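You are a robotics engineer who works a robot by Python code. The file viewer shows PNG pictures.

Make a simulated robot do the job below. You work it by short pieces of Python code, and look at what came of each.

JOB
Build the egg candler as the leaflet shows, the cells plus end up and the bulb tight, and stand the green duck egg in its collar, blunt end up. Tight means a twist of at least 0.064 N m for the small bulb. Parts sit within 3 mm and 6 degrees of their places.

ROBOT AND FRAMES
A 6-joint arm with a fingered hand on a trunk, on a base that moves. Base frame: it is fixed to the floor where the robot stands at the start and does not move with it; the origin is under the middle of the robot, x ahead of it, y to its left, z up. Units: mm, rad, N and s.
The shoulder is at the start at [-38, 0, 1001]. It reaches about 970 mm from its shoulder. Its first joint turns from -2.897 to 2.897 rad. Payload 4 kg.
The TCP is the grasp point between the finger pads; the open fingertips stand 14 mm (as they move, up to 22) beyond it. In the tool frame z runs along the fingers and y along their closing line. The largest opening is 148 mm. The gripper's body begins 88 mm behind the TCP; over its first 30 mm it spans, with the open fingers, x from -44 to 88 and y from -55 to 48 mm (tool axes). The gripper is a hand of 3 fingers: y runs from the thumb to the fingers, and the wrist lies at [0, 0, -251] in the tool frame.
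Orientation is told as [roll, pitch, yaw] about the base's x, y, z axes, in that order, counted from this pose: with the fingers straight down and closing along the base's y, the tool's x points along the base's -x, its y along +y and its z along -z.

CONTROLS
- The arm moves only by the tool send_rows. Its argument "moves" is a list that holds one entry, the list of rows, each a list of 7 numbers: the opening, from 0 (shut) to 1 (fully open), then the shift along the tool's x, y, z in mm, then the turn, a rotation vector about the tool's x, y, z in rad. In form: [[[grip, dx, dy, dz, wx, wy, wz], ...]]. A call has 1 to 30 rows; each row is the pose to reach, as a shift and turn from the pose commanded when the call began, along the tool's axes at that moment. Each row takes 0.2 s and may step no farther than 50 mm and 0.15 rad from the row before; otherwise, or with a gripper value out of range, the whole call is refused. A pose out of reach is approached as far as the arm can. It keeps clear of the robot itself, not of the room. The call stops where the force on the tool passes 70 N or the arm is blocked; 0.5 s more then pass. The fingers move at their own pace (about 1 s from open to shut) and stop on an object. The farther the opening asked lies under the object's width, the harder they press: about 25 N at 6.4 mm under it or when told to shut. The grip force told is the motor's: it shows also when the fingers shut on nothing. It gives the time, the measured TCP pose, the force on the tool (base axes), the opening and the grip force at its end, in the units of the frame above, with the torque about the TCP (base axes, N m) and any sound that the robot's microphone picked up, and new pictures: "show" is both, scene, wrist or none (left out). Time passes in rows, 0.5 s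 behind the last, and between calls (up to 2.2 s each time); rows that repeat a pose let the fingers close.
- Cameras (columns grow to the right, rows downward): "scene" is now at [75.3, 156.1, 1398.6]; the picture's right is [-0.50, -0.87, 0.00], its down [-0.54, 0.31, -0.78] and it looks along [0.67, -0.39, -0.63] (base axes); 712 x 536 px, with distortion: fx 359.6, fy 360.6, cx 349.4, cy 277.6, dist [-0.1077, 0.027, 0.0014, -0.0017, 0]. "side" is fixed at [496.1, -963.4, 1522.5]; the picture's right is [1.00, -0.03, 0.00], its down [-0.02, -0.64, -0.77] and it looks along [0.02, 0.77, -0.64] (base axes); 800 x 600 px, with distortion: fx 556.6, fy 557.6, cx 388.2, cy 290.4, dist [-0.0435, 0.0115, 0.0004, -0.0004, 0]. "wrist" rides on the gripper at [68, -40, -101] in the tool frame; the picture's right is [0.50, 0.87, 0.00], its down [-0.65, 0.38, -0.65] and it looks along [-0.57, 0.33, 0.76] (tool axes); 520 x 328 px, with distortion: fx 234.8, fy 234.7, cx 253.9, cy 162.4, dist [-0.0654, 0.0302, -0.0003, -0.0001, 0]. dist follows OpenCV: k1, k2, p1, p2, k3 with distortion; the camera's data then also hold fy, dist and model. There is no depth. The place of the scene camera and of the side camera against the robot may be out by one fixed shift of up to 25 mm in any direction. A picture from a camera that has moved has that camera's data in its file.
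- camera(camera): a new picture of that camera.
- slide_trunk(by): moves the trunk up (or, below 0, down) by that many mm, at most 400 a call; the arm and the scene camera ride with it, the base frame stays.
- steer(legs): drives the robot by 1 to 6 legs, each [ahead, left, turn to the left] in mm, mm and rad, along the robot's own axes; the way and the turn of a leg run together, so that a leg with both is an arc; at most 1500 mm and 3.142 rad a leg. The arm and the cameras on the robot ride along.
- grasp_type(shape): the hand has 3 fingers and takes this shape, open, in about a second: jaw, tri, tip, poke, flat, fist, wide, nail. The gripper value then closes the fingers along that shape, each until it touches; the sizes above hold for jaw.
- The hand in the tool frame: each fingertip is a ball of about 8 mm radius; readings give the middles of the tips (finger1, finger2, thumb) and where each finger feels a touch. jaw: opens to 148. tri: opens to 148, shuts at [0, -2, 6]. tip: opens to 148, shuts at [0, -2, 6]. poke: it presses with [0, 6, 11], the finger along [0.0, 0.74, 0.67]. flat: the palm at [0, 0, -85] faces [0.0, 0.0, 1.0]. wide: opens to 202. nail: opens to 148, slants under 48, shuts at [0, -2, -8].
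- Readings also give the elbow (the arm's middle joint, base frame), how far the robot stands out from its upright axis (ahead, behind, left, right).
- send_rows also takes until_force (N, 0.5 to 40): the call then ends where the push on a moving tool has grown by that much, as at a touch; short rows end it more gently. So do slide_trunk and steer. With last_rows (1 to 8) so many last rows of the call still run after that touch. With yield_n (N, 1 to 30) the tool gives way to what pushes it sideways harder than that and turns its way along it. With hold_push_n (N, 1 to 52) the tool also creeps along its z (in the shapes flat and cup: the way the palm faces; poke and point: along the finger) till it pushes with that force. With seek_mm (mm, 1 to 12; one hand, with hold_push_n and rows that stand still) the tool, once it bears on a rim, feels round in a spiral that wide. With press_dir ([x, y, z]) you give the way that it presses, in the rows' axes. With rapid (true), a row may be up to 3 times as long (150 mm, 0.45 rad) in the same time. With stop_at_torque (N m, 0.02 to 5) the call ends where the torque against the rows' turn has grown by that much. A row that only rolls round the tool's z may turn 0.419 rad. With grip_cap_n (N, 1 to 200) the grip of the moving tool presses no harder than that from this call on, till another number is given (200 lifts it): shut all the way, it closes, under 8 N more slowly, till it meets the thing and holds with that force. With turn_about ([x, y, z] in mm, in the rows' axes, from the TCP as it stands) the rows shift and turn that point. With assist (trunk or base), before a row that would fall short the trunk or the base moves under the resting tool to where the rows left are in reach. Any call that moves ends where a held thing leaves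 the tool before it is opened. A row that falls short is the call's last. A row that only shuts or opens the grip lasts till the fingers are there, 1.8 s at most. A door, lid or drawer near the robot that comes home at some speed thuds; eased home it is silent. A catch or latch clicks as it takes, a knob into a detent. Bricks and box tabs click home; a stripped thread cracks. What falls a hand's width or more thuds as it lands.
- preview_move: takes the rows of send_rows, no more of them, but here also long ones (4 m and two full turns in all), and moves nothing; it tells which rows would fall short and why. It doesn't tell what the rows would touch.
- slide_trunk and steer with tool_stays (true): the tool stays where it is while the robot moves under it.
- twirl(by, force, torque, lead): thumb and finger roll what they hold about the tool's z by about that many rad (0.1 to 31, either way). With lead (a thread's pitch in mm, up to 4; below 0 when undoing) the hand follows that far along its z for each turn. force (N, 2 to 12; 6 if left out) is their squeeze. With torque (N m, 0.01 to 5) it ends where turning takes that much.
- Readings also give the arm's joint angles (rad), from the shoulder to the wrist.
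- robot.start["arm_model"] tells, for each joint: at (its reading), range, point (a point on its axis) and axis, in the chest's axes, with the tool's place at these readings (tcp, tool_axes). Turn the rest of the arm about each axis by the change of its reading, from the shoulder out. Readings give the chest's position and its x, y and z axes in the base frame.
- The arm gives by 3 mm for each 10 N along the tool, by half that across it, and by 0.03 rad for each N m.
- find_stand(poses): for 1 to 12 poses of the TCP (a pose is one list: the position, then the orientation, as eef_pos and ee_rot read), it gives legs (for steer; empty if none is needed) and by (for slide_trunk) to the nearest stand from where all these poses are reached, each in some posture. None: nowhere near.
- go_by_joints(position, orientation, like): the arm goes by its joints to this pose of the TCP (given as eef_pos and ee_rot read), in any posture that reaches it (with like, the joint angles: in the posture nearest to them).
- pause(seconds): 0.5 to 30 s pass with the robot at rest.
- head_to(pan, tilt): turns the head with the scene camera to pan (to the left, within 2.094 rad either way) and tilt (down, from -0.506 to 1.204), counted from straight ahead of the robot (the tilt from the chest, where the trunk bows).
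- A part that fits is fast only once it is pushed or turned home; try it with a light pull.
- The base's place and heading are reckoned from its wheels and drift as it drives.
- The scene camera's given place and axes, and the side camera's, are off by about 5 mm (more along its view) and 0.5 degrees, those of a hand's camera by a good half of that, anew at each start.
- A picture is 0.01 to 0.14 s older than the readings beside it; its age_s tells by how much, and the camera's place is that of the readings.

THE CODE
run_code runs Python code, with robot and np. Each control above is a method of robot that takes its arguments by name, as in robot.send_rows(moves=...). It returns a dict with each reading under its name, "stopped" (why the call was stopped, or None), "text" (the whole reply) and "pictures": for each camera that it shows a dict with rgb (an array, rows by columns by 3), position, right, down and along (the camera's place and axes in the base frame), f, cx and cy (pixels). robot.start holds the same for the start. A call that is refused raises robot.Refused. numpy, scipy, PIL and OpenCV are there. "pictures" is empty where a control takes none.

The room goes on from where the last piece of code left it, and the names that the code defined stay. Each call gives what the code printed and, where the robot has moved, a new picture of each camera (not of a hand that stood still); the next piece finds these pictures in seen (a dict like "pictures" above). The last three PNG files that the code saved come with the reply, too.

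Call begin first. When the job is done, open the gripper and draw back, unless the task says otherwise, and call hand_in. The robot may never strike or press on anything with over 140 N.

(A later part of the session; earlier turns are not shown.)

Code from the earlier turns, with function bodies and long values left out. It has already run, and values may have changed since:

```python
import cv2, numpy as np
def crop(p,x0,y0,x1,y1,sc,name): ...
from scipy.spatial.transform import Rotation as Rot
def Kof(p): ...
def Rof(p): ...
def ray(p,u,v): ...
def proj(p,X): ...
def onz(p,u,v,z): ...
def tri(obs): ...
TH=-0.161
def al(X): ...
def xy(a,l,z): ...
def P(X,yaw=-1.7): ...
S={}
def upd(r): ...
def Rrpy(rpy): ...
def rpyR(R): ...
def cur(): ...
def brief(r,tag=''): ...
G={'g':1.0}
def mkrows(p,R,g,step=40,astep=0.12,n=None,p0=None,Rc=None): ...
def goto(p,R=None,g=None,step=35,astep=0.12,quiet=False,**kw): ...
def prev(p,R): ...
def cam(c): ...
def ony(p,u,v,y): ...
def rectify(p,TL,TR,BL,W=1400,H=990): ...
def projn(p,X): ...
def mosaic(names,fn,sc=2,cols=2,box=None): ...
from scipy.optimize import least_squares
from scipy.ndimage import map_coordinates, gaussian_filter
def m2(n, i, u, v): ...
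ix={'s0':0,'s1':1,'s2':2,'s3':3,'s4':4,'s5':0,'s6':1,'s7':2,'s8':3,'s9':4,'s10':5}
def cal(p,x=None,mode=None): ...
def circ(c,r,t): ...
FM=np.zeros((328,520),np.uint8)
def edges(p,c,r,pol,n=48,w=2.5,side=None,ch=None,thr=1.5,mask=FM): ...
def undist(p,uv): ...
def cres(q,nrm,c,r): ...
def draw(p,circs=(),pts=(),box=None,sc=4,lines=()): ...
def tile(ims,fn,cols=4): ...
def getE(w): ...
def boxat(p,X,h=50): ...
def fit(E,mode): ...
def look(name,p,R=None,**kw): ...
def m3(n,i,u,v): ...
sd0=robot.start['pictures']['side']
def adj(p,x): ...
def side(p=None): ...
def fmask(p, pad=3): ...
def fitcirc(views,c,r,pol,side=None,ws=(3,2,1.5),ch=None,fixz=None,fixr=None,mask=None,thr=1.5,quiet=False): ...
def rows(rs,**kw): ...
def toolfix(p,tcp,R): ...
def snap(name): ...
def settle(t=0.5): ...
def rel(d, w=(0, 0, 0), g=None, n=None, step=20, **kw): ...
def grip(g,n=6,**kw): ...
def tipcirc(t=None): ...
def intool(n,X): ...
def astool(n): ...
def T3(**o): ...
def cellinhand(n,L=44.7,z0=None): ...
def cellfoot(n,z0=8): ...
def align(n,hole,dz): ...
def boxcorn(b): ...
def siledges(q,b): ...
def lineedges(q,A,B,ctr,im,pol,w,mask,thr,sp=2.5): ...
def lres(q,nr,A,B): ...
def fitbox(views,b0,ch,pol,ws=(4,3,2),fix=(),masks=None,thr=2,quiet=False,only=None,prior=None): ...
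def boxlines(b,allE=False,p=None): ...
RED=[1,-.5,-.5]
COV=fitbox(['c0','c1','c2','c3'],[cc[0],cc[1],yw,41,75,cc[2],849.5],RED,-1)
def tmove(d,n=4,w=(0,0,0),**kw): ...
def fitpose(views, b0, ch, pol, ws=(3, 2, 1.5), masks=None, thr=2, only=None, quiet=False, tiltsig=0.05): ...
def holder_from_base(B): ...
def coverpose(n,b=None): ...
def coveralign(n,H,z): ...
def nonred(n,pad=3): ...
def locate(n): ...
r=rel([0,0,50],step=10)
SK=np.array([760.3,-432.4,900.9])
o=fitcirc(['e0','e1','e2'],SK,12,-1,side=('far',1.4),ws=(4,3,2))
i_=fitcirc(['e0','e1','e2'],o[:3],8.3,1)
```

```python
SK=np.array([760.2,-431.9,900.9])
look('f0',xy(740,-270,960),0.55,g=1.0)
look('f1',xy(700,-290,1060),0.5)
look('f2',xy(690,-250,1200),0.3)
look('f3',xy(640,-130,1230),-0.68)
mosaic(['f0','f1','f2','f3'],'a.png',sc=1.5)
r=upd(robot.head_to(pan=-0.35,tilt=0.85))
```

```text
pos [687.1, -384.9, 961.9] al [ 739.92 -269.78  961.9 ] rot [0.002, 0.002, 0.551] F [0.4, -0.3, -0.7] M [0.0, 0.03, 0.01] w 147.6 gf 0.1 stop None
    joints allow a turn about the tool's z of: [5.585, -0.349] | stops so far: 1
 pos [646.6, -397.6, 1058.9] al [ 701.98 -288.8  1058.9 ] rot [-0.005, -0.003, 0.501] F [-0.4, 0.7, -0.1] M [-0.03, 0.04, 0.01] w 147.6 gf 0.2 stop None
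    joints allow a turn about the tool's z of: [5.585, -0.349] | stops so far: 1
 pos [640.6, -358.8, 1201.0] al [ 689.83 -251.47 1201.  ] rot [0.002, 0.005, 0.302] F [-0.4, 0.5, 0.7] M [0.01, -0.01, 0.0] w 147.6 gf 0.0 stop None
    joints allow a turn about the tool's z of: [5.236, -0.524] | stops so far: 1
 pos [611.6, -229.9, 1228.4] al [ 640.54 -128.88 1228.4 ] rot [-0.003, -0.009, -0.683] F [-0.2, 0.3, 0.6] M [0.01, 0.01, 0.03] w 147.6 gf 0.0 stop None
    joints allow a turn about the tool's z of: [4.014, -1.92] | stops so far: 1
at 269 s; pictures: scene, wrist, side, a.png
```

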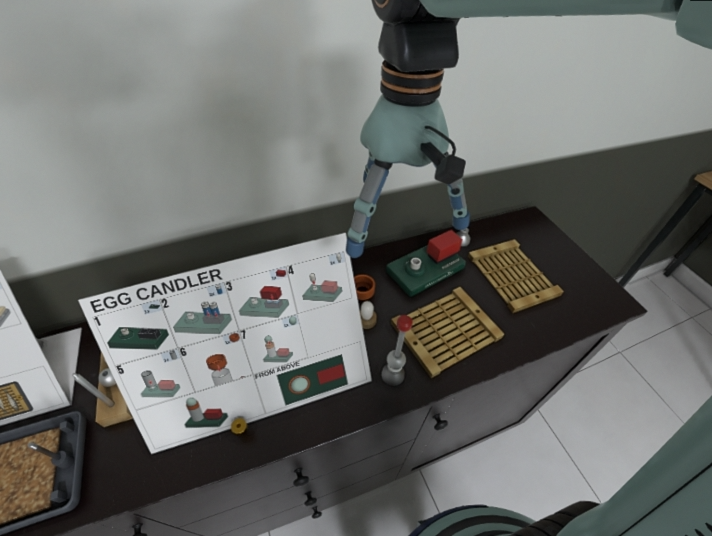

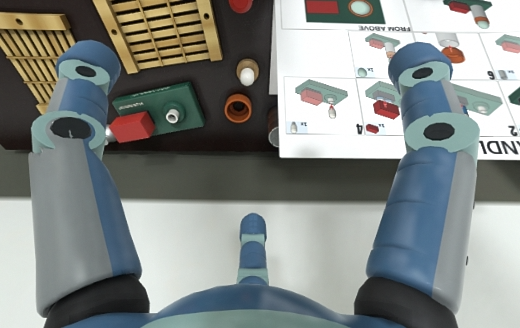

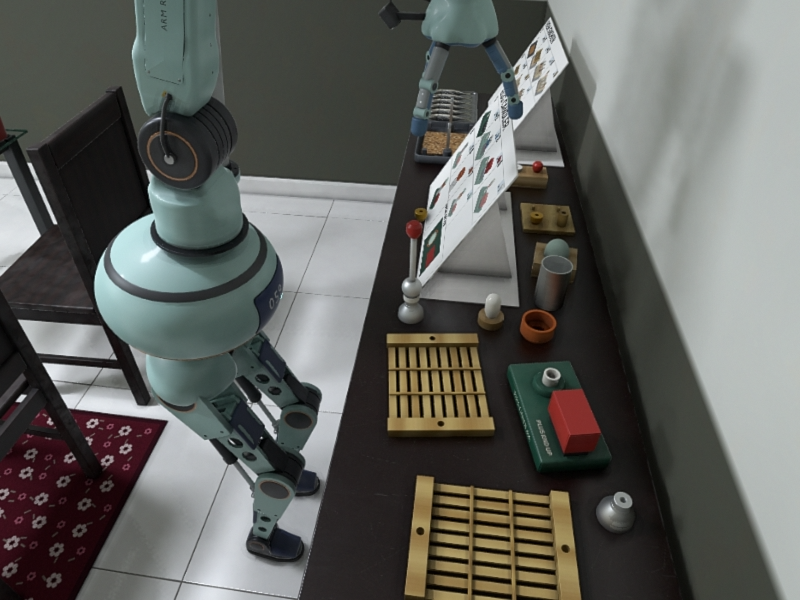

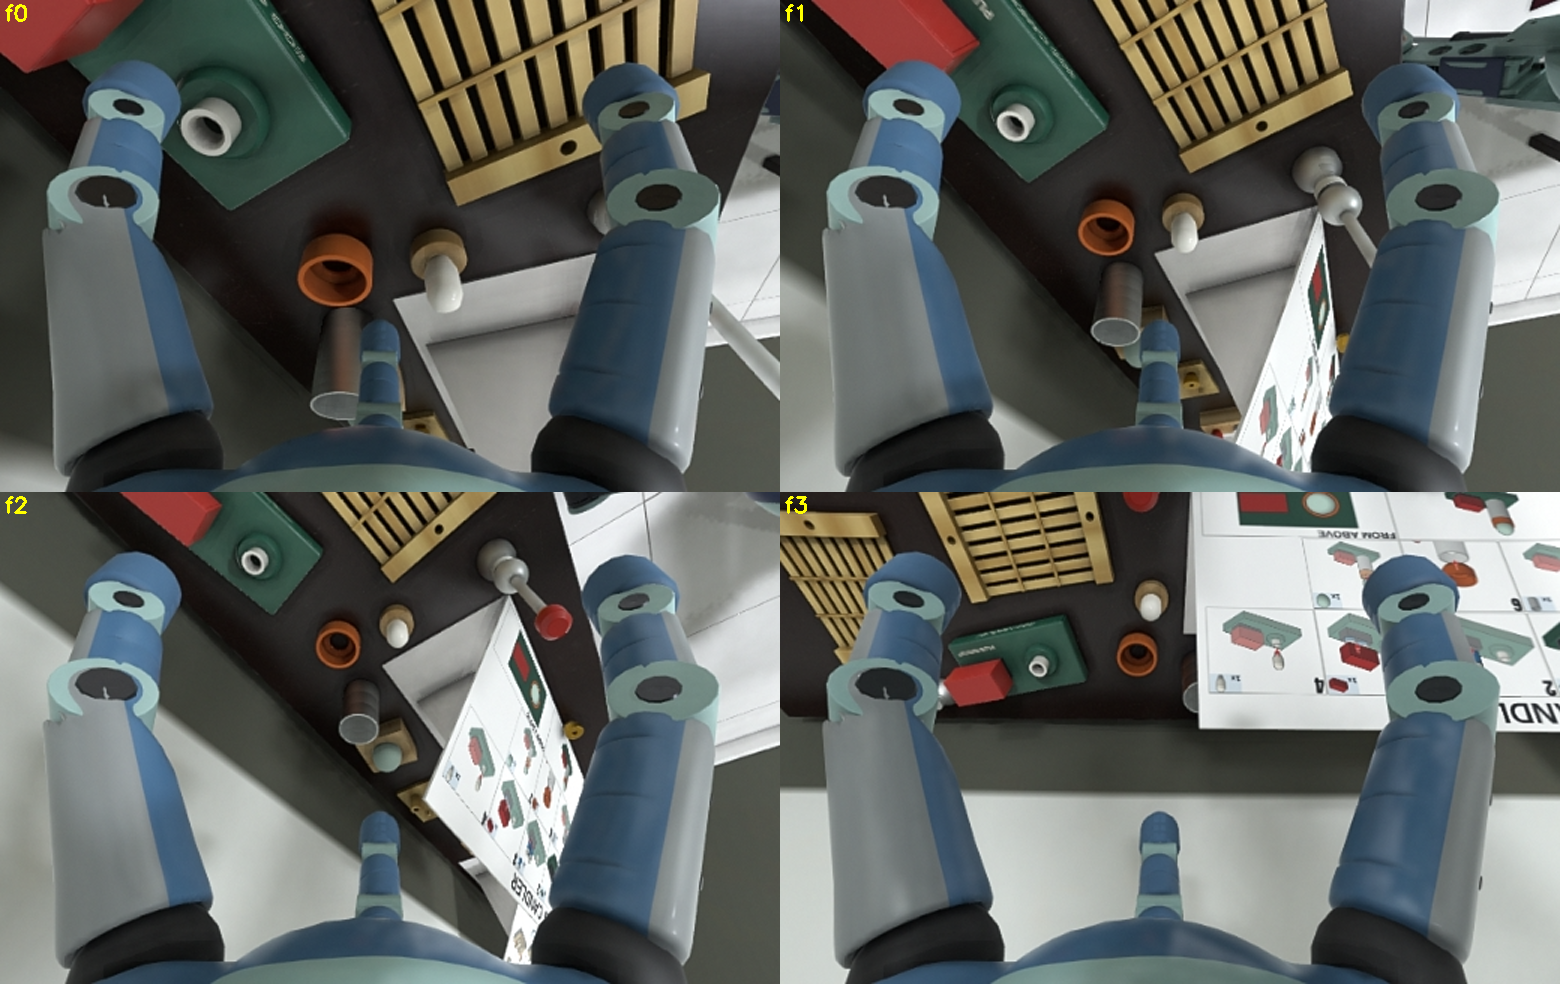

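```python
ix.update(f0=0,f1=1,f2=2,f3=3)
LT=T3(f2=(424,796),f3=(1199,728));LB=T3(f1=(1319,207),f2=(510,596));TOY=T3(f2=(553,622),f3=(1141,494))
T3(f0=(393,299),f1=(1155,253),f2=(383,666),f3=(1184,633))
BT=T3(f0=(444,294),f1=(1185,240),f2=(398,635),f3=(1151,606))
WH=fitcirc(['f0','f1','e2','f2'],[BT[0],BT[1],868],19,-1,side=('far',1.7),ch=[1,0,-1],ws=(4,3,2),thr=1)
tile([draw(n,[(WH,WH[3])],box=boxat(n,[BT[0],BT[1],882],35),sc=6) for n in ['f0','f1','e2']]+[draw(side(sd0),[(WH,WH[3])],box=boxat(side(sd0),[BT[0],BT[1],882],28),sc=7.5)],'a.png',4)
c=seen['scene'];p,R=cur()
tile([draw(c,[(p+[0,0,z],50) for z in(88,136,190)],box=(320,0,520,270),sc=4)],'b.png',1)
```

```text
[ 720.77 -215.64 1109.47] [ 746.01  -97.31 1109.47] [1.49 1.49]
[ 569.65 -184.38  843.24] [591.84 -90.68 843.24] [0.81 0.81]
[ 563.33 -237.32 1032.2 ] [ 594.09 -143.95 1032.2 ] [1.98 1.98]
[ 761.29 -219.44  845.73] [786.62 -94.56 845.73] [0.77 0.63 1.59 1.33]
[ 701.04 -257.02  891.93] [ 733.18 -141.31  891.93] [1.92 2.06 2.62 2.42]
circle [ 702.02 -258.17  861.55   22.15] al [ 734.33 -142.29  861.55] med 0.21 101
at 269 s; pictures: a.png, b.png
```

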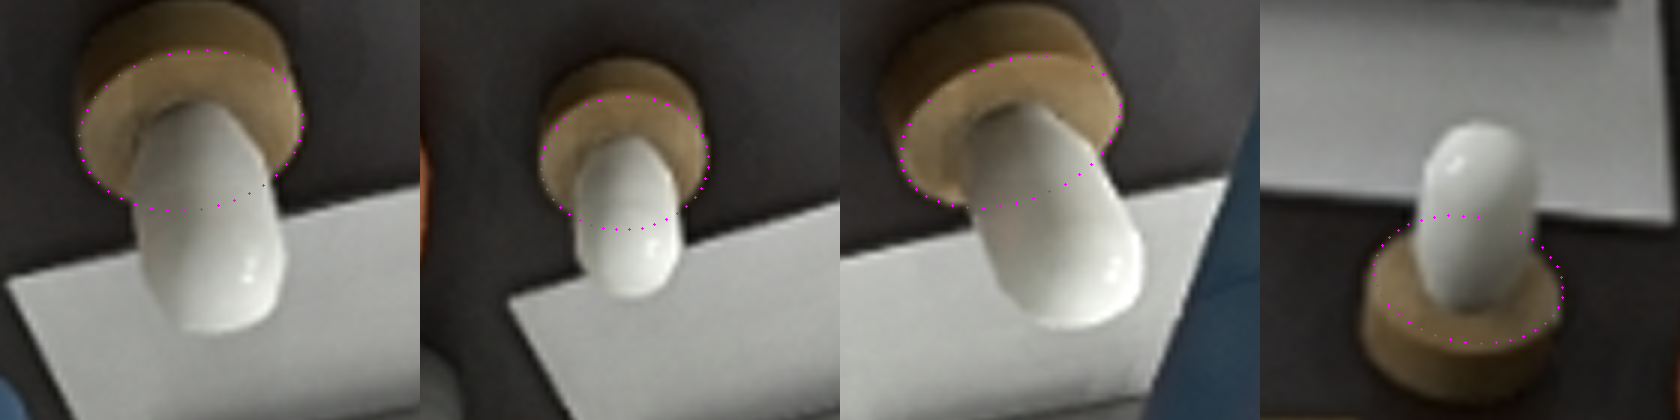

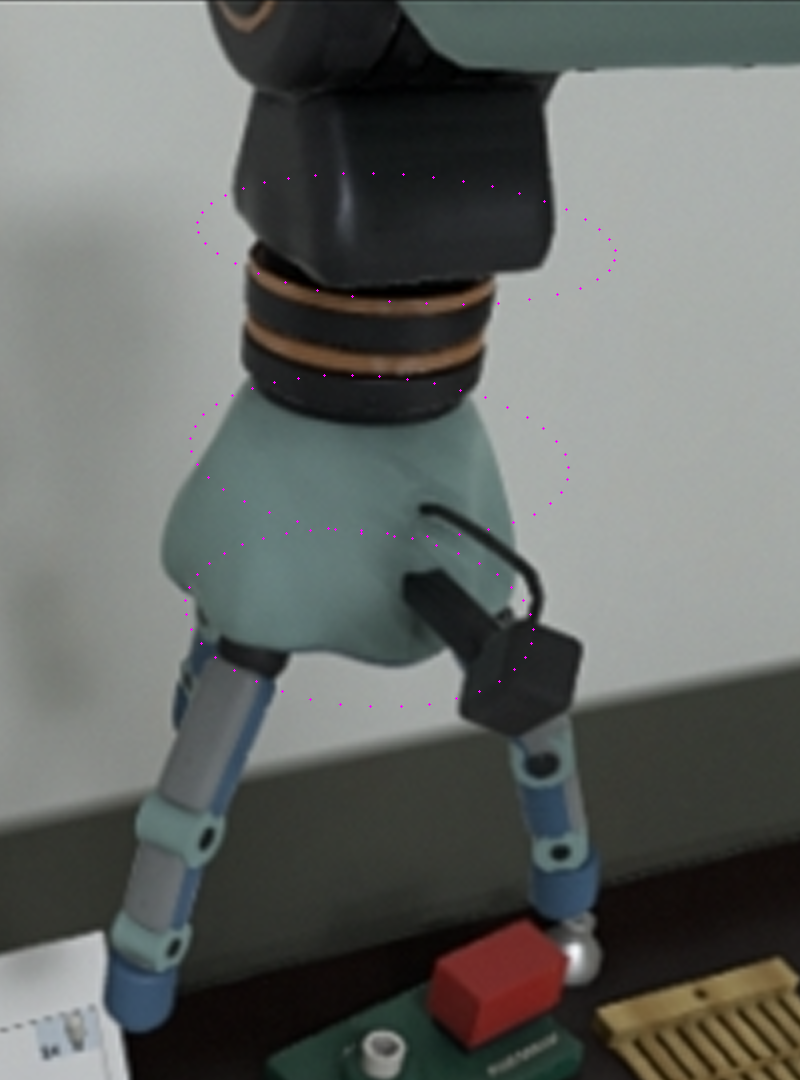

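```python
goto(xy(660,-330,1200),-1.0)
goto([600,-500,1060],-np.pi/2,g=0.35);settle(1.0)
p=side();t,R=cur();
def outline(p): return draw(p,lines=[(t+[dx,0,-20],t+[dx,0,260]) for dx in(0,45)]+[(t+[-50,0,z],t+[60,0,z]) for z in(0,88,136,210)],box=boxat(p,t+[0,0,130],150),sc=3)
i1=outline(p)
r=upd(robot.grasp_type(shape='tip'));print(r['text']);G['g']=1.0
for g in (0.5,0.3,0.17):
    r=grip(g,n=7);snap('tip%d'%int(g*100))
    if g==0.3: p=side();t,R=cur();i2=outline(p)
tile([i1,i2],'a.png',2);mosaic(['tip50','tip30','tip17'],'b.png',sc=1.5)
```

```text
pos [597.3, -432.3, 1201.2] al [ 658.88 -330.96 1201.2 ] rot [0.008, 0.006, -1.003] F [-0.4, -0.5, 0.5] M [0.01, 0.01, -0.02] w 147.6 gf 0.1 stop None
    joints allow a turn about the tool's z of: [4.189, -1.745] | stops so far: 1
 pos [600.7, -498.2, 1059.5] al [ 672.8  -395.46 1059.5 ] rot [-0.001, -0.004, -1.575] F [0.2, -0.2, 0.2] M [-0.02, -0.01, -0.01] w 71.9 gf 0.1 stop None
    joints allow a turn about the tool's z of: [3.665, -2.094] | stops so far: 1
time_s: 274.4
eef_pos: [600.8, -498.0, 1059.8]
ee_rot: [-0.001, -0.004, -1.571]
wrist_force: [0.2, -0.3, -0.7]
moment: [-0.01, 0.02, -0.01]
width: 140.4
gripper_force: 0.0
shape: tip
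fingertips: [[69.1, 40.1, 6.8], [-68.3, 40.2, 6.7], [-0.3, -81.8, 6.5]]
joint angles: [0.599, 0.396, 0.0, 1.637, 0.068, 1.016, -0.787]
elbow: [377.6, -272.5, 1459.6]
trunk travel left (down, up): [-294.0, 23.0]
robot x, y, heading: [231.9, -147.6, -0.155]
stands out: [483.0, 261.0, 355.0, 361.0]
chest position: [182.5, -143.6, 1150.1]
chest axes: [[0.9819, -0.1553, -0.1082], [0.1562, 0.9877, 0.0], [0.1069, -0.0169, 0.9941]]
head pan, tilt: [-0.353, 0.852]
stops so far: 1
 pos [600.8, -498.0, 1059.8] al [ 672.86 -395.25 1059.8 ] rot [-0.001, -0.004, -1.571] F [0.1, 0.0, 0.5] M [0.01, -0.03, -0.03] w 73.8 gf 0.1 stop None
    mean force: [0.02, 0.11, 0.1] | joints allow a turn about the tool's z of: [3.665, -2.094] | stops so far: 1
   tips [[39.2, 21.9, 6.4], [-38.6, 21.8, 6.3], [-0.3, -45.3, 6.1]]
 pos [600.8, -498.0, 1059.8] al [ 672.86 -395.25 1059.8 ] rot [-0.001, -0.004, -1.571] F [0.1, 0.3, 0.5] M [-0.01, -0.03, 0.04] w 42.8 gf 0.2 stop None
    mean force: [-0.13, -0.03, 0.08] | joints allow a turn about the tool's z of: [3.665, -2.094] | stops so far: 1
   tips [[25.1, 14.7, 6.4], [-25.6, 16.0, 7.0], [-0.2, -29.7, 6.0]]
 pos [600.8, -498.0, 1059.8] al [ 672.86 -395.25 1059.8 ] rot [-0.001, -0.004, -1.571] F [0.2, -0.6, 0.4] M [0.0, -0.02, 0.01] w 25.6 gf 0.0 stop None
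    mean force: [-0.14, 0.0, 0.1] | joints allow a turn about the tool's z of: [3.665, -2.094] | stops so far: 1
   tips [[16.8, 10.3, 5.1], [-18.0, 10.6, 6.4], [0.3, -20.6, 6.2]]
at 282 s; pictures: scene, wrist, side, a.png, b.png
```

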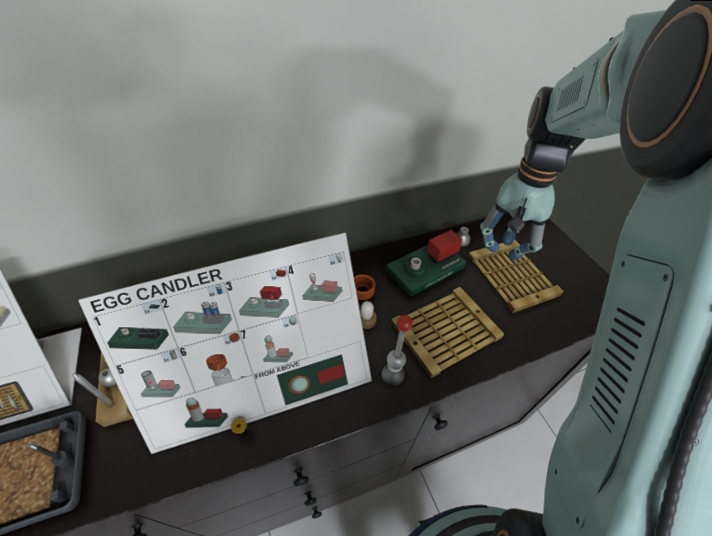

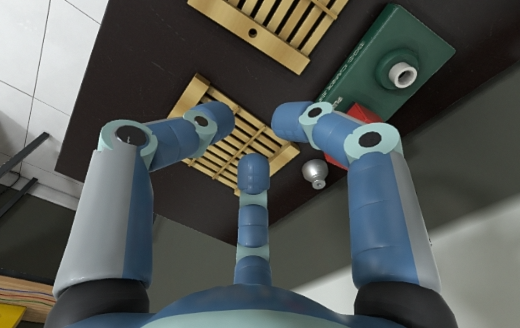

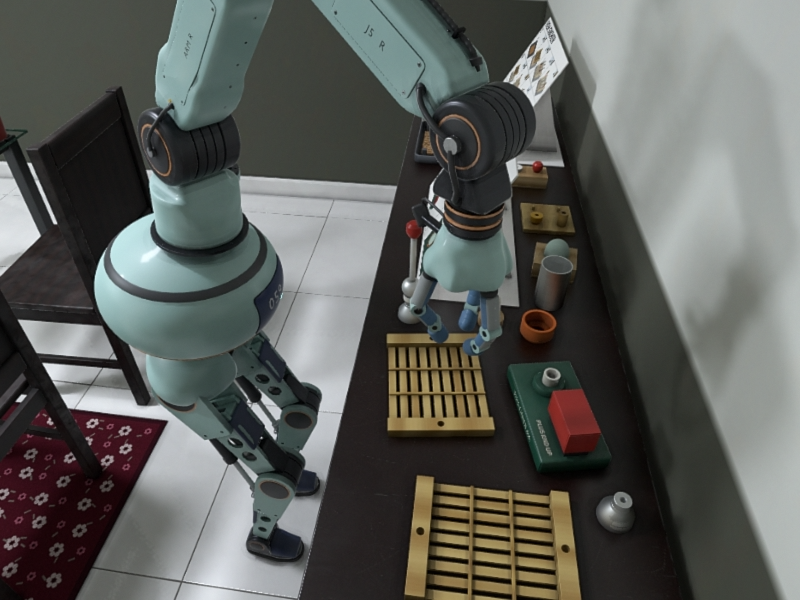

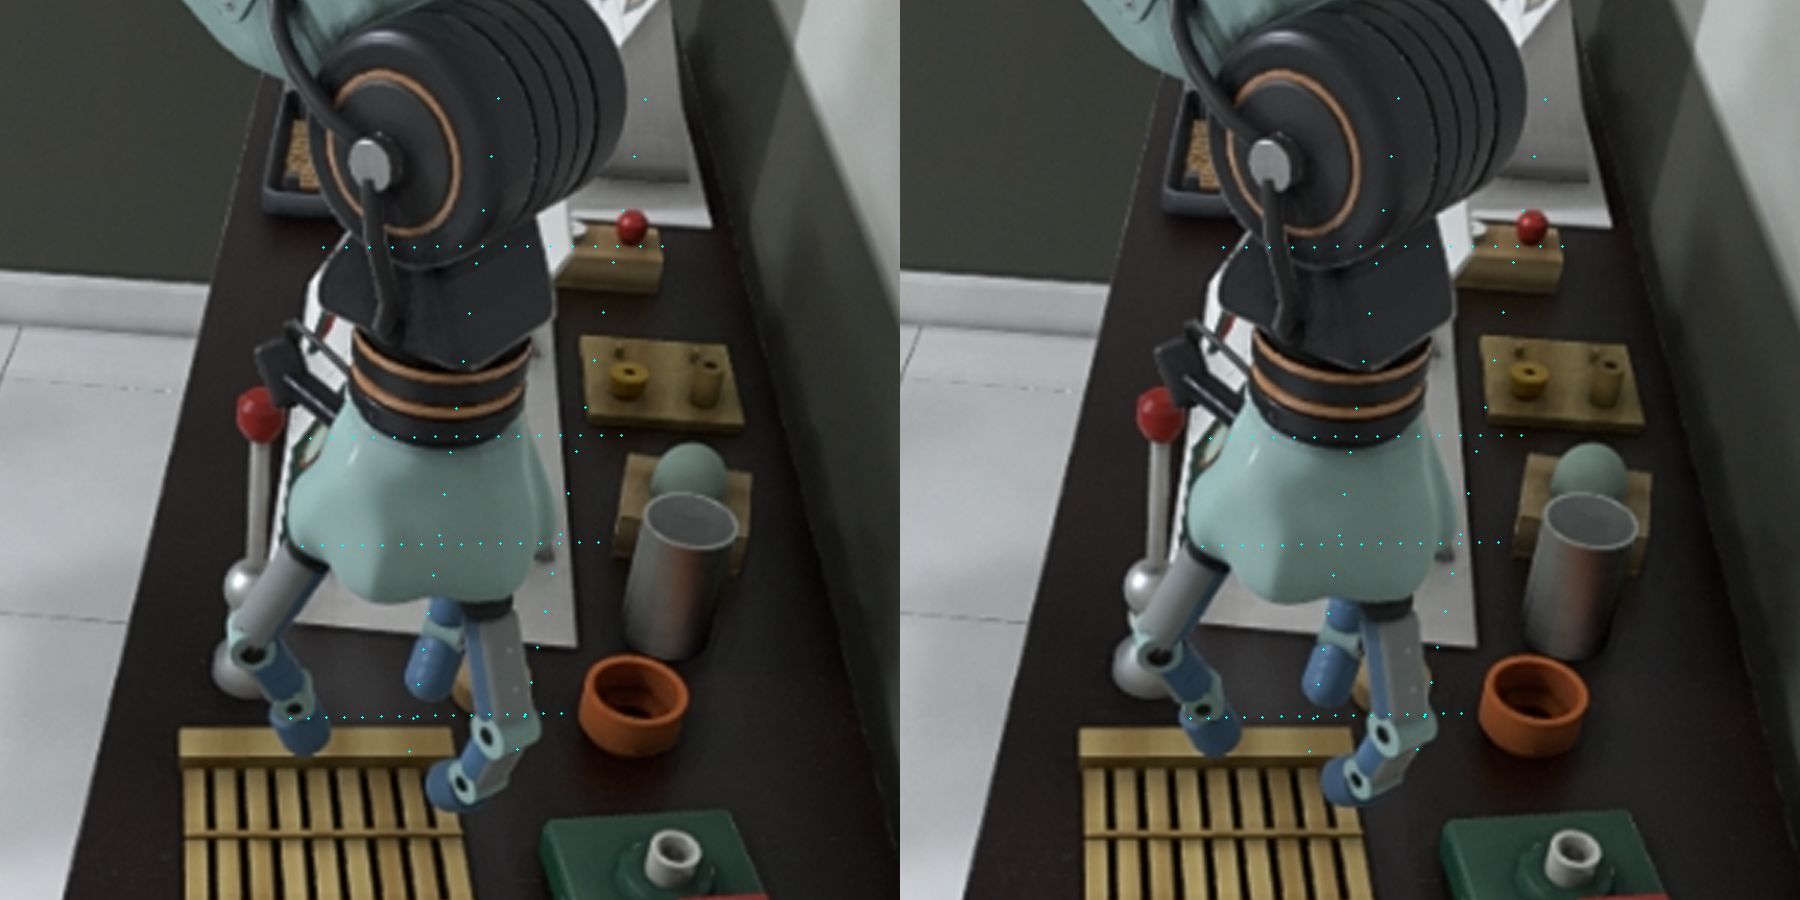

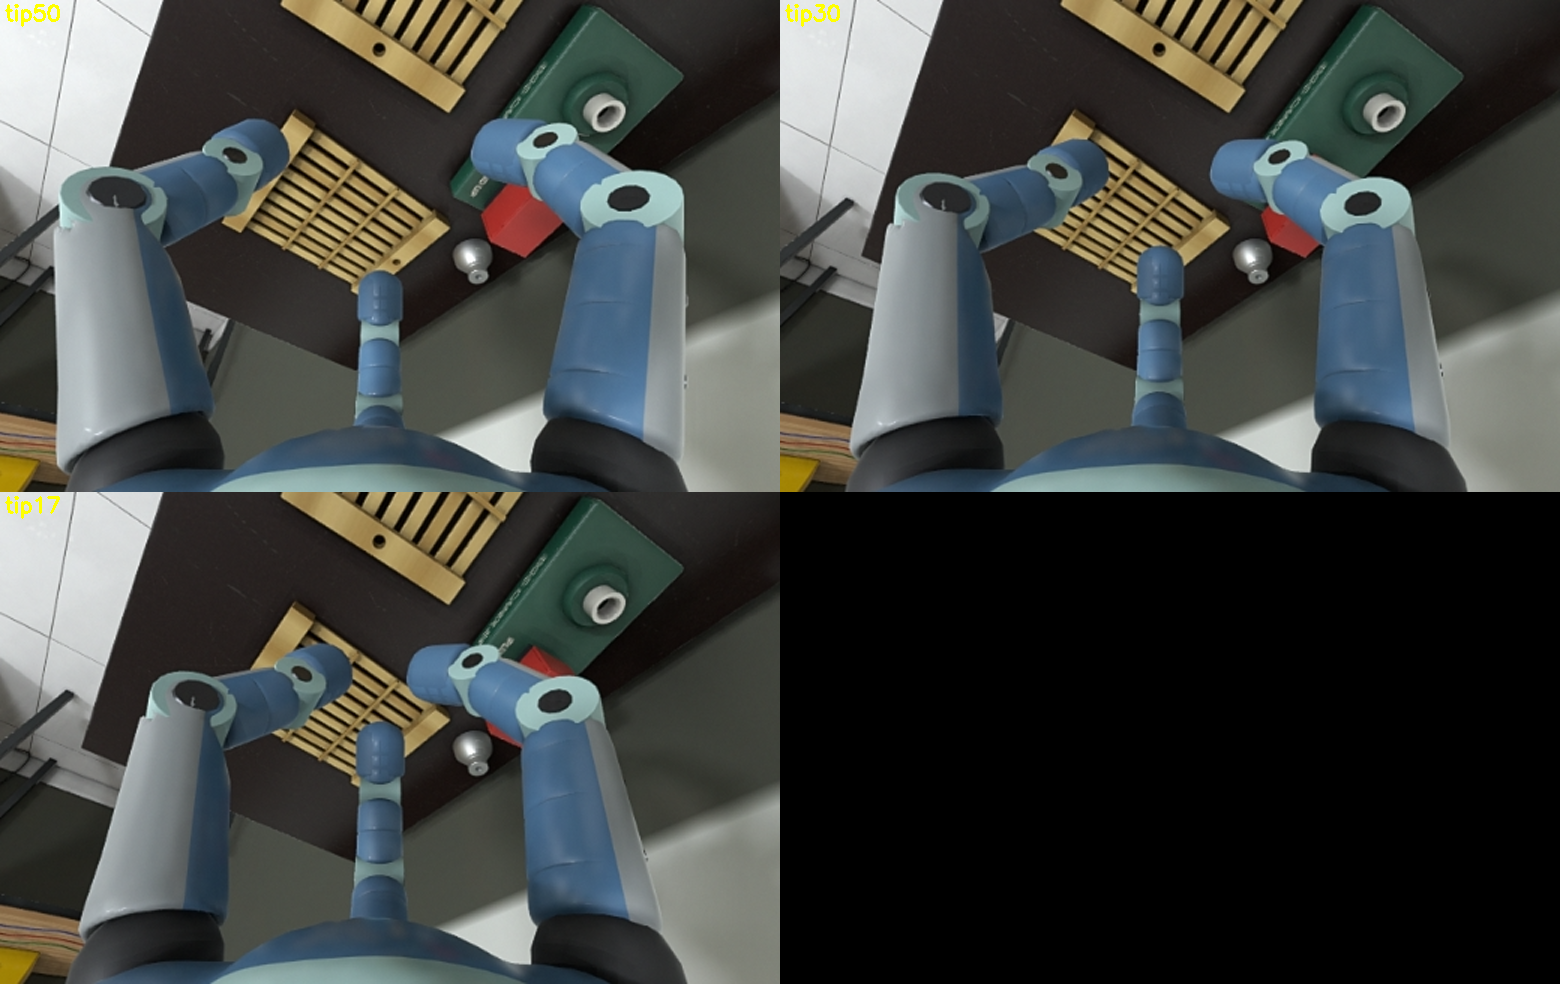

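```python
goto(xy(734,-290,1000),-0.6,g=0.6)
look('b0',xy(734,-230,925),0.55)
look('b1',xy(734,-185,925),0.3,g=0.45)
look('b2',xy(734,-175,925),TH)
tile([draw(n,[(WH,WH[3])],box=boxat(n,[WH[0],WH[1],885],50),sc=6) for n in ['b0','b1','b2']],'a.png',3)
```

```text
pos [677.6, -406.1, 1000.2] al [ 733.94 -292.23 1000.2 ] rot [-0.004, 0.001, -0.596] F [0.7, 0.2, 0.6] M [0.0, -0.01, 0.02] w 88.2 gf 0.1 stop None
    joints allow a turn about the tool's z of: [4.538, -1.396] | stops so far: 1
 pos [688.8, -343.2, 924.7] al [ 734.91 -228.34  924.7 ] rot [0.002, 0.001, 0.549] F [-0.2, 0.4, -1.3] M [-0.02, 0.0, -0.02] w 88.2 gf 0.0 stop None
    joints allow a turn about the tool's z of: [5.411, -0.349] | stops so far: 1
 pos [695.2, -301.1, 924.8] al [ 734.48 -185.76  924.8 ] rot [-0.003, 0.002, 0.298] F [-0.5, -0.5, -1.1] M [0.01, -0.01, 0.0] w 61.7 gf 0.0 stop None
    joints allow a turn about the tool's z of: [5.061, -0.698] | stops so far: 1
 pos [695.6, -289.7, 925.3] al [ 733.04 -174.45  925.3 ] rot [-0.002, 0.0, -0.161] F [-1.2, 0.8, -0.3] M [0.02, -0.02, -0.01] w 66.7 gf 0.1 stop None
    joints allow a turn about the tool's z of: [4.712, -1.222] | stops so far: 1
at 290 s; pictures: scene, wrist, side, a.png
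```

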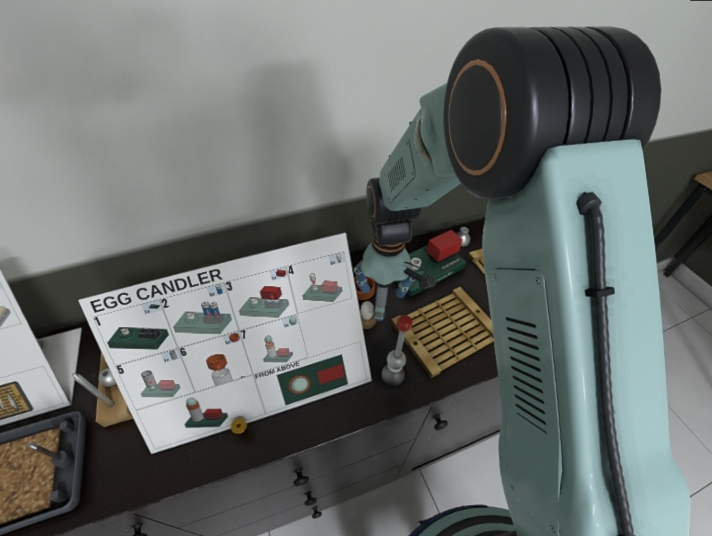

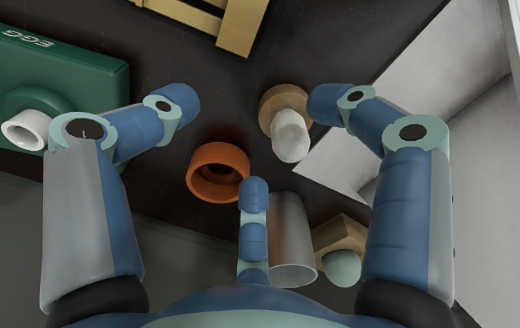

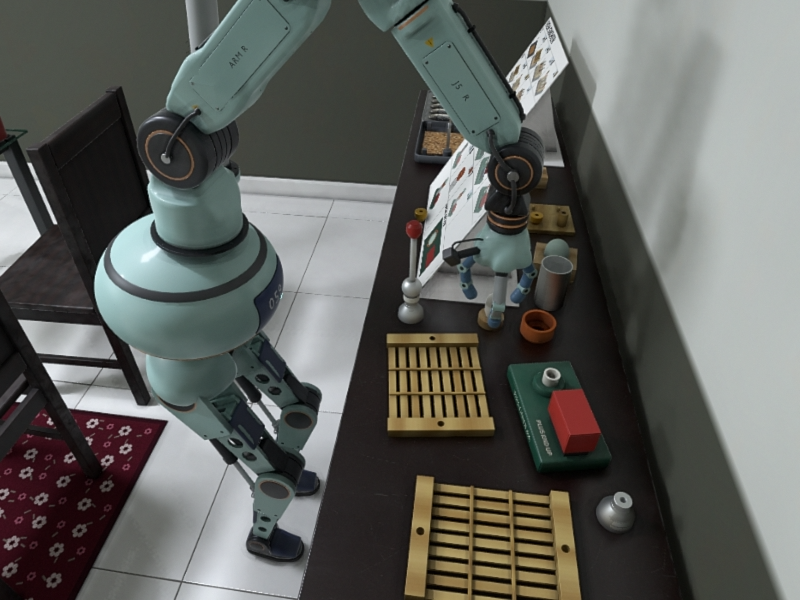

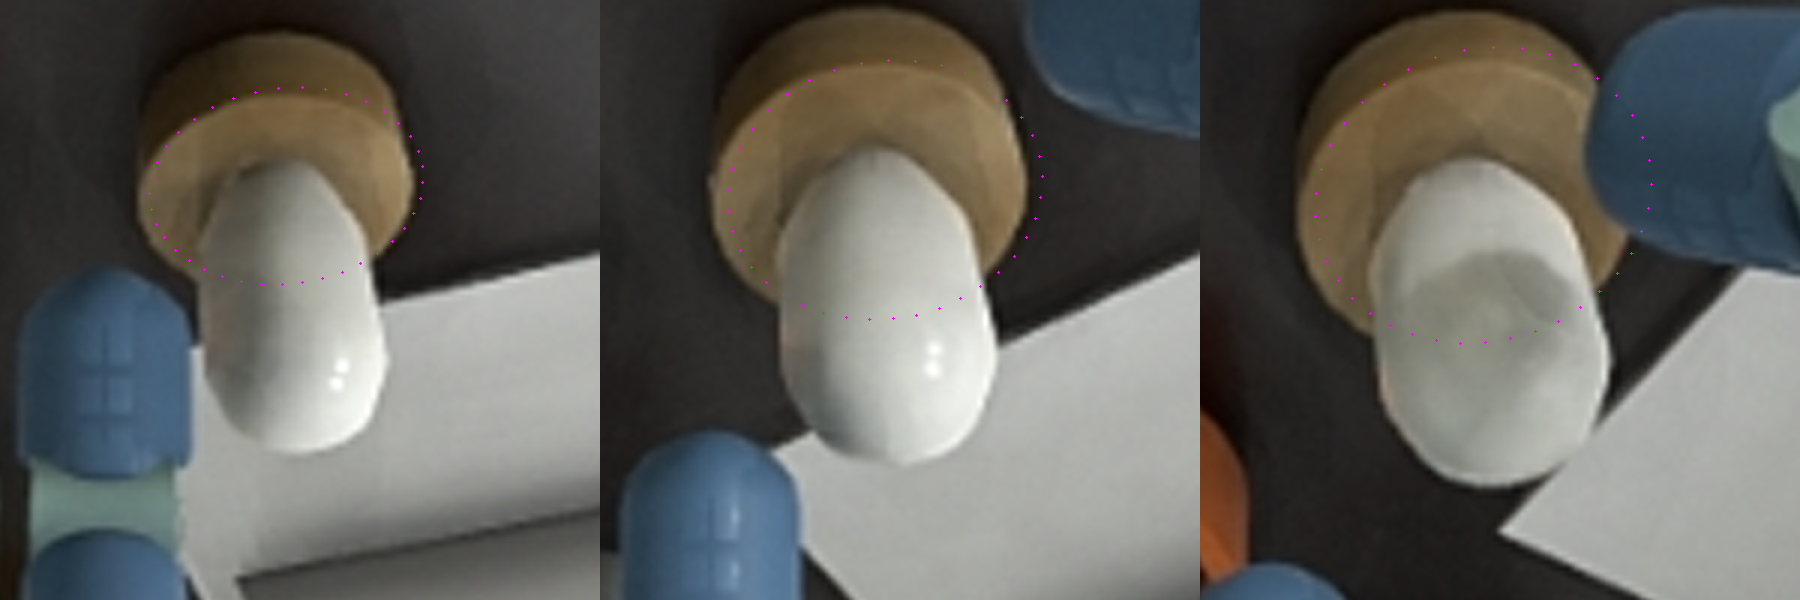

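```python
WH=fitcirc(['b0','b1','b2'],WH[:3]+[2,0,0],22,-1,side=('far',1.9),ch=[1,0,-1],ws=(4,3,2),thr=1)
from scipy.spatial import ConvexHull
def revpts(c,prof,ax=(0,0),nt=72):
    t=np.linspace(0,2*np.pi,nt,endpoint=False);r,z=prof
    X=np.stack([r[:,None]*np.cos(t),r[:,None]*np.sin(t),z[:,None]+0*t],-1).reshape(-1,3)
    return X@Rot.from_rotvec([ax[0],ax[1],0]).as_matrix().T+np.array(c[:3])
def hull2(q,X):
    uv=projn(q,X);h=ConvexHull(uv);return uv[h.vertices],h.equations
def hullsamp(poly,sp=2.):
    P_=np.vstack([poly,poly[:1]]);L=np.r_[0,np.cumsum(np.linalg.norm(np.diff(P_,axis=0),axis=1))];s=np.arange(0,L[-1],sp)
    at=lambda s:np.c_[np.interp(s%L[-1],L,P_[:,0]),np.interp(s%L[-1],L,P_[:,1])]
    a=at(s);tg=at(s+1.5)-at(s-1.5);n=np.c_[tg[:,1],-tg[:,0]];n/=np.linalg.norm(n,axis=1)[:,None];n*=np.sign(((a-poly.mean(0))*n).sum(1))[:,None];return a,n
def getq(n): return cal(n) if(isinstance(n,str) or 'tcp' in n) else n
def fitrev(views,model,x0,sig,ws=(4,3,2),masks=None,thr=3,ch=None,pol=0,quiet=False,fs=.3):
    x=np.array(x0,float);x0=x.copy();sig=np.array(sig,float)
    for w in ws:
        E=[]
        for i,n in enumerate(views):
            q=getq(n);rgb=gaussian_filter(q['rgb'].astype(float),(.6,.6,0));a,nn=hullsamp(hull2(q,model(x))[0]);s=np.arange(-w,w+.01,.125);out=[];H_,W_=rgb.shape[:2]
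            for ai,ni in zip(a,nn):
                if not(3<ai[0]<W_-4 and 3<ai[1]<H_-4) or (masks and masks[i] is not None and masks[i][int(ai[1]),int(ai[0])]): continue
                pts=ai+s[:,None]*ni;v=np.stack([map_coordinates(rgb[...,k],[pts[:,1],pts[:,0]],order=3,mode='nearest',prefilter=False) for k in range(3)],-1);g=np.gradient(v,s,axis=0)
                g=np.linalg.norm(g,axis=1)/1.73 if ch is None else (g@np.array(ch,float))*pol;j=g.argmax()
                if 0<j<len(s)-1 and g[j]>thr: out.append(pts[j])
            if out: E.append((q,np.array(out)))
        def f(x):
            X=model(x);o=[]
            for q,e in E:
                eq=hull2(q,X)[1];o.append((e@eq[:,:2].T+eq[:,2]).max(1))
            return np.concatenate(o+[(x-x0)/sig*.3])
        s_=least_squares(f,x,loss='soft_l1',f_scale=fs,x_scale=np.minimum(sig,1),diff_step=None);x=s_.x
    if not quiet: print('rev',x,'med px',np.median(abs(s_.fun)).round(2),len(s_.fun))
    fitrev.E=E;fitrev.cost=s_.cost;return x
def drawrev(n,X,box,sc,pts=()):
    q=getq(n);a,_=hullsamp(hull2(q,X)[0],3);im=draw(n,box=box,sc=sc,pts=pts)
    for u in (a-box[:2]+.5)*sc-.5: cv2.circle(im,tuple(np.round(u).astype(int).tolist()),1,(255,0,255),-1)
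    return im
def bulbprof(R,h1,h2,h3):  # z from the top downward: dome h1, cylinder h2, taper h3 to r=7
    t=np.linspace(0,np.pi/2,10);return np.r_[R*np.sin(t)+1e-3,R,7],np.r_[-h1+h1*np.cos(t),-h1-h2,-h1-h2-h3]
bm=lambda x:revpts(x[:3],bulbprof(*x[3:7]),x[7:9])
vs=['b0','b1','b2','f0','e2']
BU=fitrev(vs,bm,[WH[0],WH[1],905,13,12,20,11,0,0],[9,9,9,3,5,9,9,.03,.03],ws=(5,4,3,2),masks=[None]*5);print(BU[7:]*57.3)
tile([drawrev(n,bm(BU),boxat(n,[WH[0],WH[1],885],45),4,E[1]) for n,E in zip(vs,fitrev.E)],'a.png',5)
```

```text
circle [ 703.16 -260.58  864.85   21.85] al [ 735.84 -144.49  864.85] med 0.16 70
rev [ 702.79 -261.44  910.87   12.92   13.41   21.16   14.75    0.02   -0.  ] med px 0.38 315
[ 0.98 -0.25]
at 290 s; pictures: a.png
```

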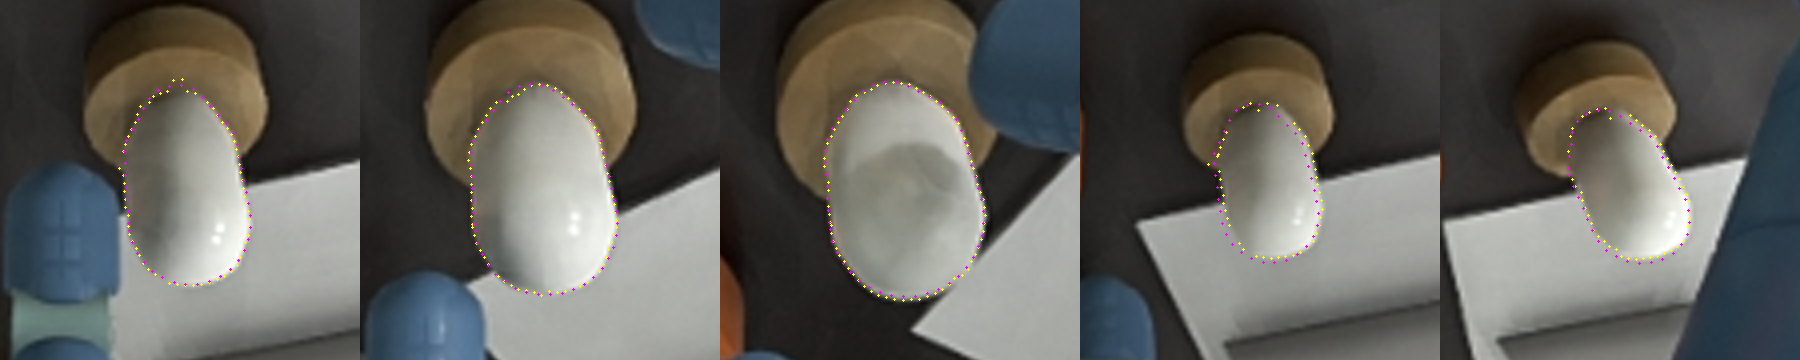

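```python
look('b3',[703,-261,922],TH,g=0.33,step=8,until_force=3)
def bulbfit(n,x0,fixz=False,free_tilt=False,quiet=False,ws=(4,3,2),masks=None):
    x0=np.array(x0,float);m=lambda x:bm(np.r_[x[:3],BU[3:7],x[3:5]])
    return fitrev([n],m,x0,[20,20,.01 if fixz else 20]+[.05 if free_tilt else 1e-4]*2,ws=ws,quiet=quiet,masks=masks),m
x,m=bulbfit('b3',[703,-261,910.9,0,0],fixz=True);t=intool('b3',x);print(t)
r=tmove([t[0],t[1],0],n=1);r=tmove([0,0,t[2]+14],n=5,until_force=3);brief(r);settle();snap('b4')
x,m=bulbfit('b4',[703,-261,910.9,0,0],fixz=True);print(intool('b4',x));x,m=bulbfit('b4',x);print(intool('b4',x))
c=cam('scene');tile([drawrev('b4',m(x),(180,70,330,220),4),draw(c,box=(300,170,450,320),sc=4)],'a.png',2)
```

```text
pos [702.8, -261.9, 920.5] al [ 735.69 -145.85  920.5 ] rot [-0.002, 0.001, -0.16] F [-0.3, 0.3, 0.0] M [0.0, 0.01, -0.05] w 48.1 gf 0.0 stop None
    joints allow a turn about the tool's z of: [4.538, -1.222] | stops so far: 1
rev [ 702.74 -260.42  910.9     0.      0.  ] med px 0.24 84
[ 0.34  0.96 10.06]
 pos [702.2, -260.3, 896.5] al [ 734.85 -144.37  896.5 ] rot [-0.001, 0.001, -0.161] F [-0.3, 0.7, -0.7] M [0.0, 0.0, 0.03] w 48.5 gf 0.2 stop None
    joints allow a turn about the tool's z of: [4.538, -1.222] | stops so far: 1
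rev [ 701.89 -260.7   910.9     0.     -0.  ] med px 0.31 98
[  0.32  -0.61 -13.76]
rev [ 702.7 -260.4  909.7    0.     0. ] med px 0.24 97
[ -0.43  -0.18 -12.56]
at 295 s; pictures: scene, wrist, side, a.png
```

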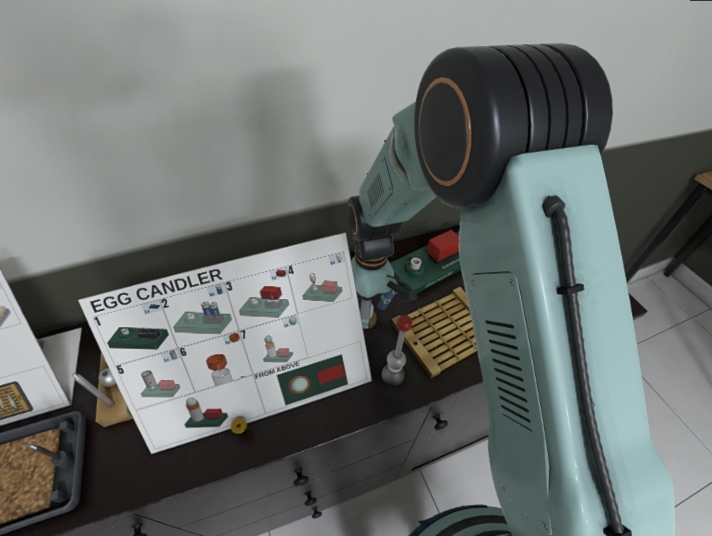

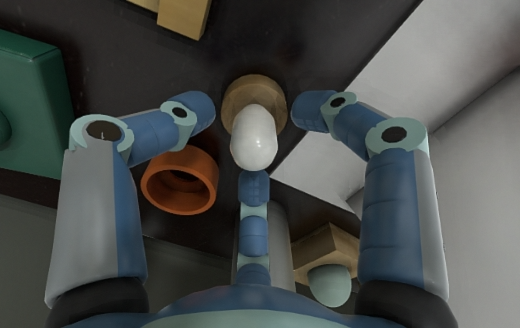

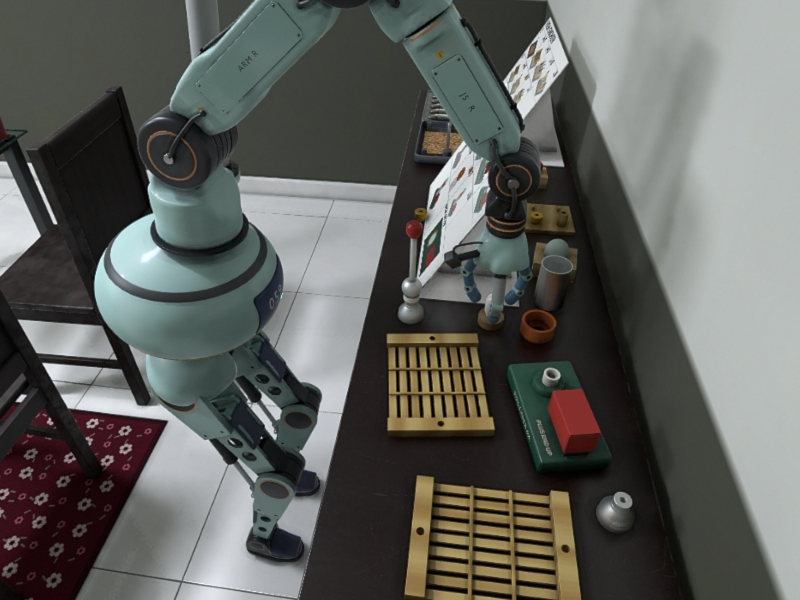

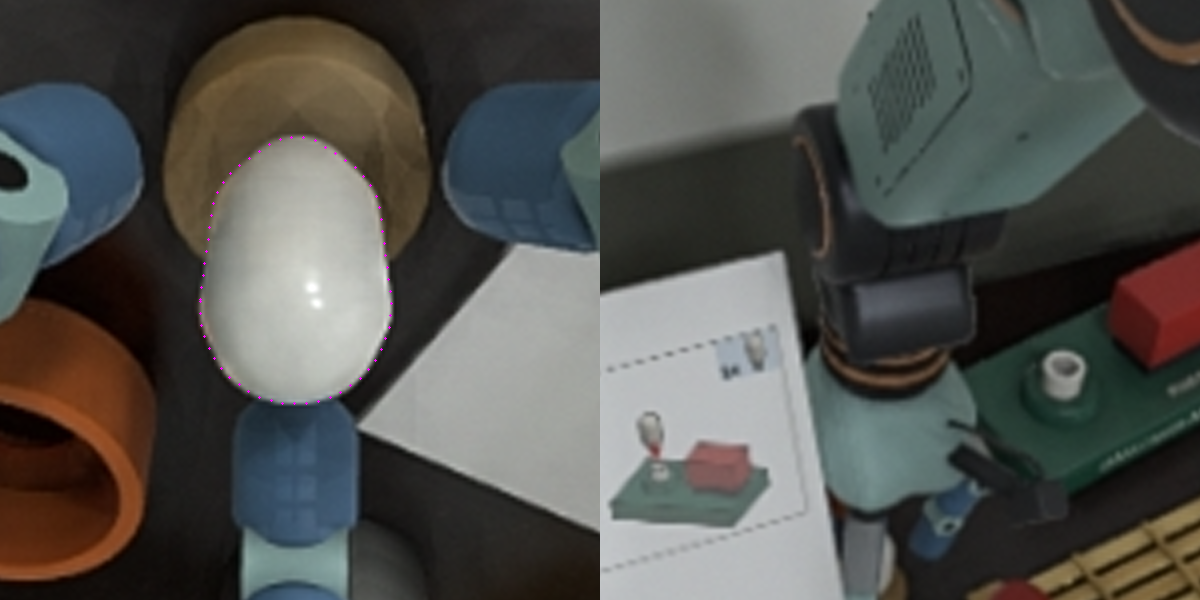

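```python
grip(0,n=10,grip_cap_n=4);snap('b5')
grip(0,n=6,grip_cap_n=8);snap('b6')
r=rel([0,0,24],step=2,until_force=3);brief(r);r=settle(1.0);brief(r);snap('b7')
tile([draw(n,box=(190,70,320,200),sc=4) for n in ['b5','b6','b7']],'a.png',3)
```

```text
pos [702.2, -260.3, 897.0] al [ 734.85 -144.37  897.  ] rot [-0.001, -0.001, -0.161] F [-0.3, -0.3, 0.5] M [-0.01, -0.02, 0.0] w 22.1 gf 3.9 stop None
    mean force: [-0.1, -0.08, 0.02] | touch: [[9.4, 6.9, 6.8], [-12.5, 7.9, 6.9], [0.7, -11.3, 6.1]] | joints allow a turn about the tool's z of: [4.538, -1.222] | stops so far: 1
   tips [[15.1, 8.6, 6.1], [-18.5, 9.6, 6.8], [0.3, -19.3, 6.3]]
 pos [702.2, -260.3, 897.0] al [ 734.85 -144.37  897.  ] rot [-0.001, -0.001, -0.161] F [-0.6, 0.0, 0.1] M [-0.03, -0.01, 0.0] w 23.0 gf 6.0 stop None
    mean force: [0.03, -0.05, 0.01] | touch: [[10.6, 6.0, 6.3], [-12.6, 7.4, 5.2], [0.5, -11.9, 5.3]] | joints allow a turn about the tool's z of: [4.538, -1.222] | stops so far: 1
   tips [[15.1, 8.6, 6.1], [-17.8, 9.6, 4.8], [0.4, -16.9, 5.3]]
 pos [701.6, -260.4, 921.8] al [ 734.27 -144.56  921.8 ] rot [-0.002, -0.001, -0.161] F [-0.5, -0.5, -0.5] M [0.0, 0.01, -0.02] w 23.0 gf 5.1 stop None
    touch: [[9.7, 5.8, 5.4], [-11.9, 7.4, 5.2], [-0.5, -12.2, 5.5]] | joints allow a turn about the tool's z of: [4.538, -1.222] | stops so far: 1
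 pos [701.6, -260.4, 921.6] al [ 734.27 -144.56  921.6 ] rot [-0.001, -0.001, -0.161] F [-0.3, -0.2, 0.3] M [0.0, -0.01, 0.01] w 23.0 gf 5.6 stop None
    mean force: [0.11, -0.14, 0.09] | touch: [[9.7, 6.2, 6.2], [-12.2, 7.7, 5.2], [0.1, -11.6, 4.4]] | stops so far: 1
at 303 s; pictures: scene, wrist, side, a.png
```

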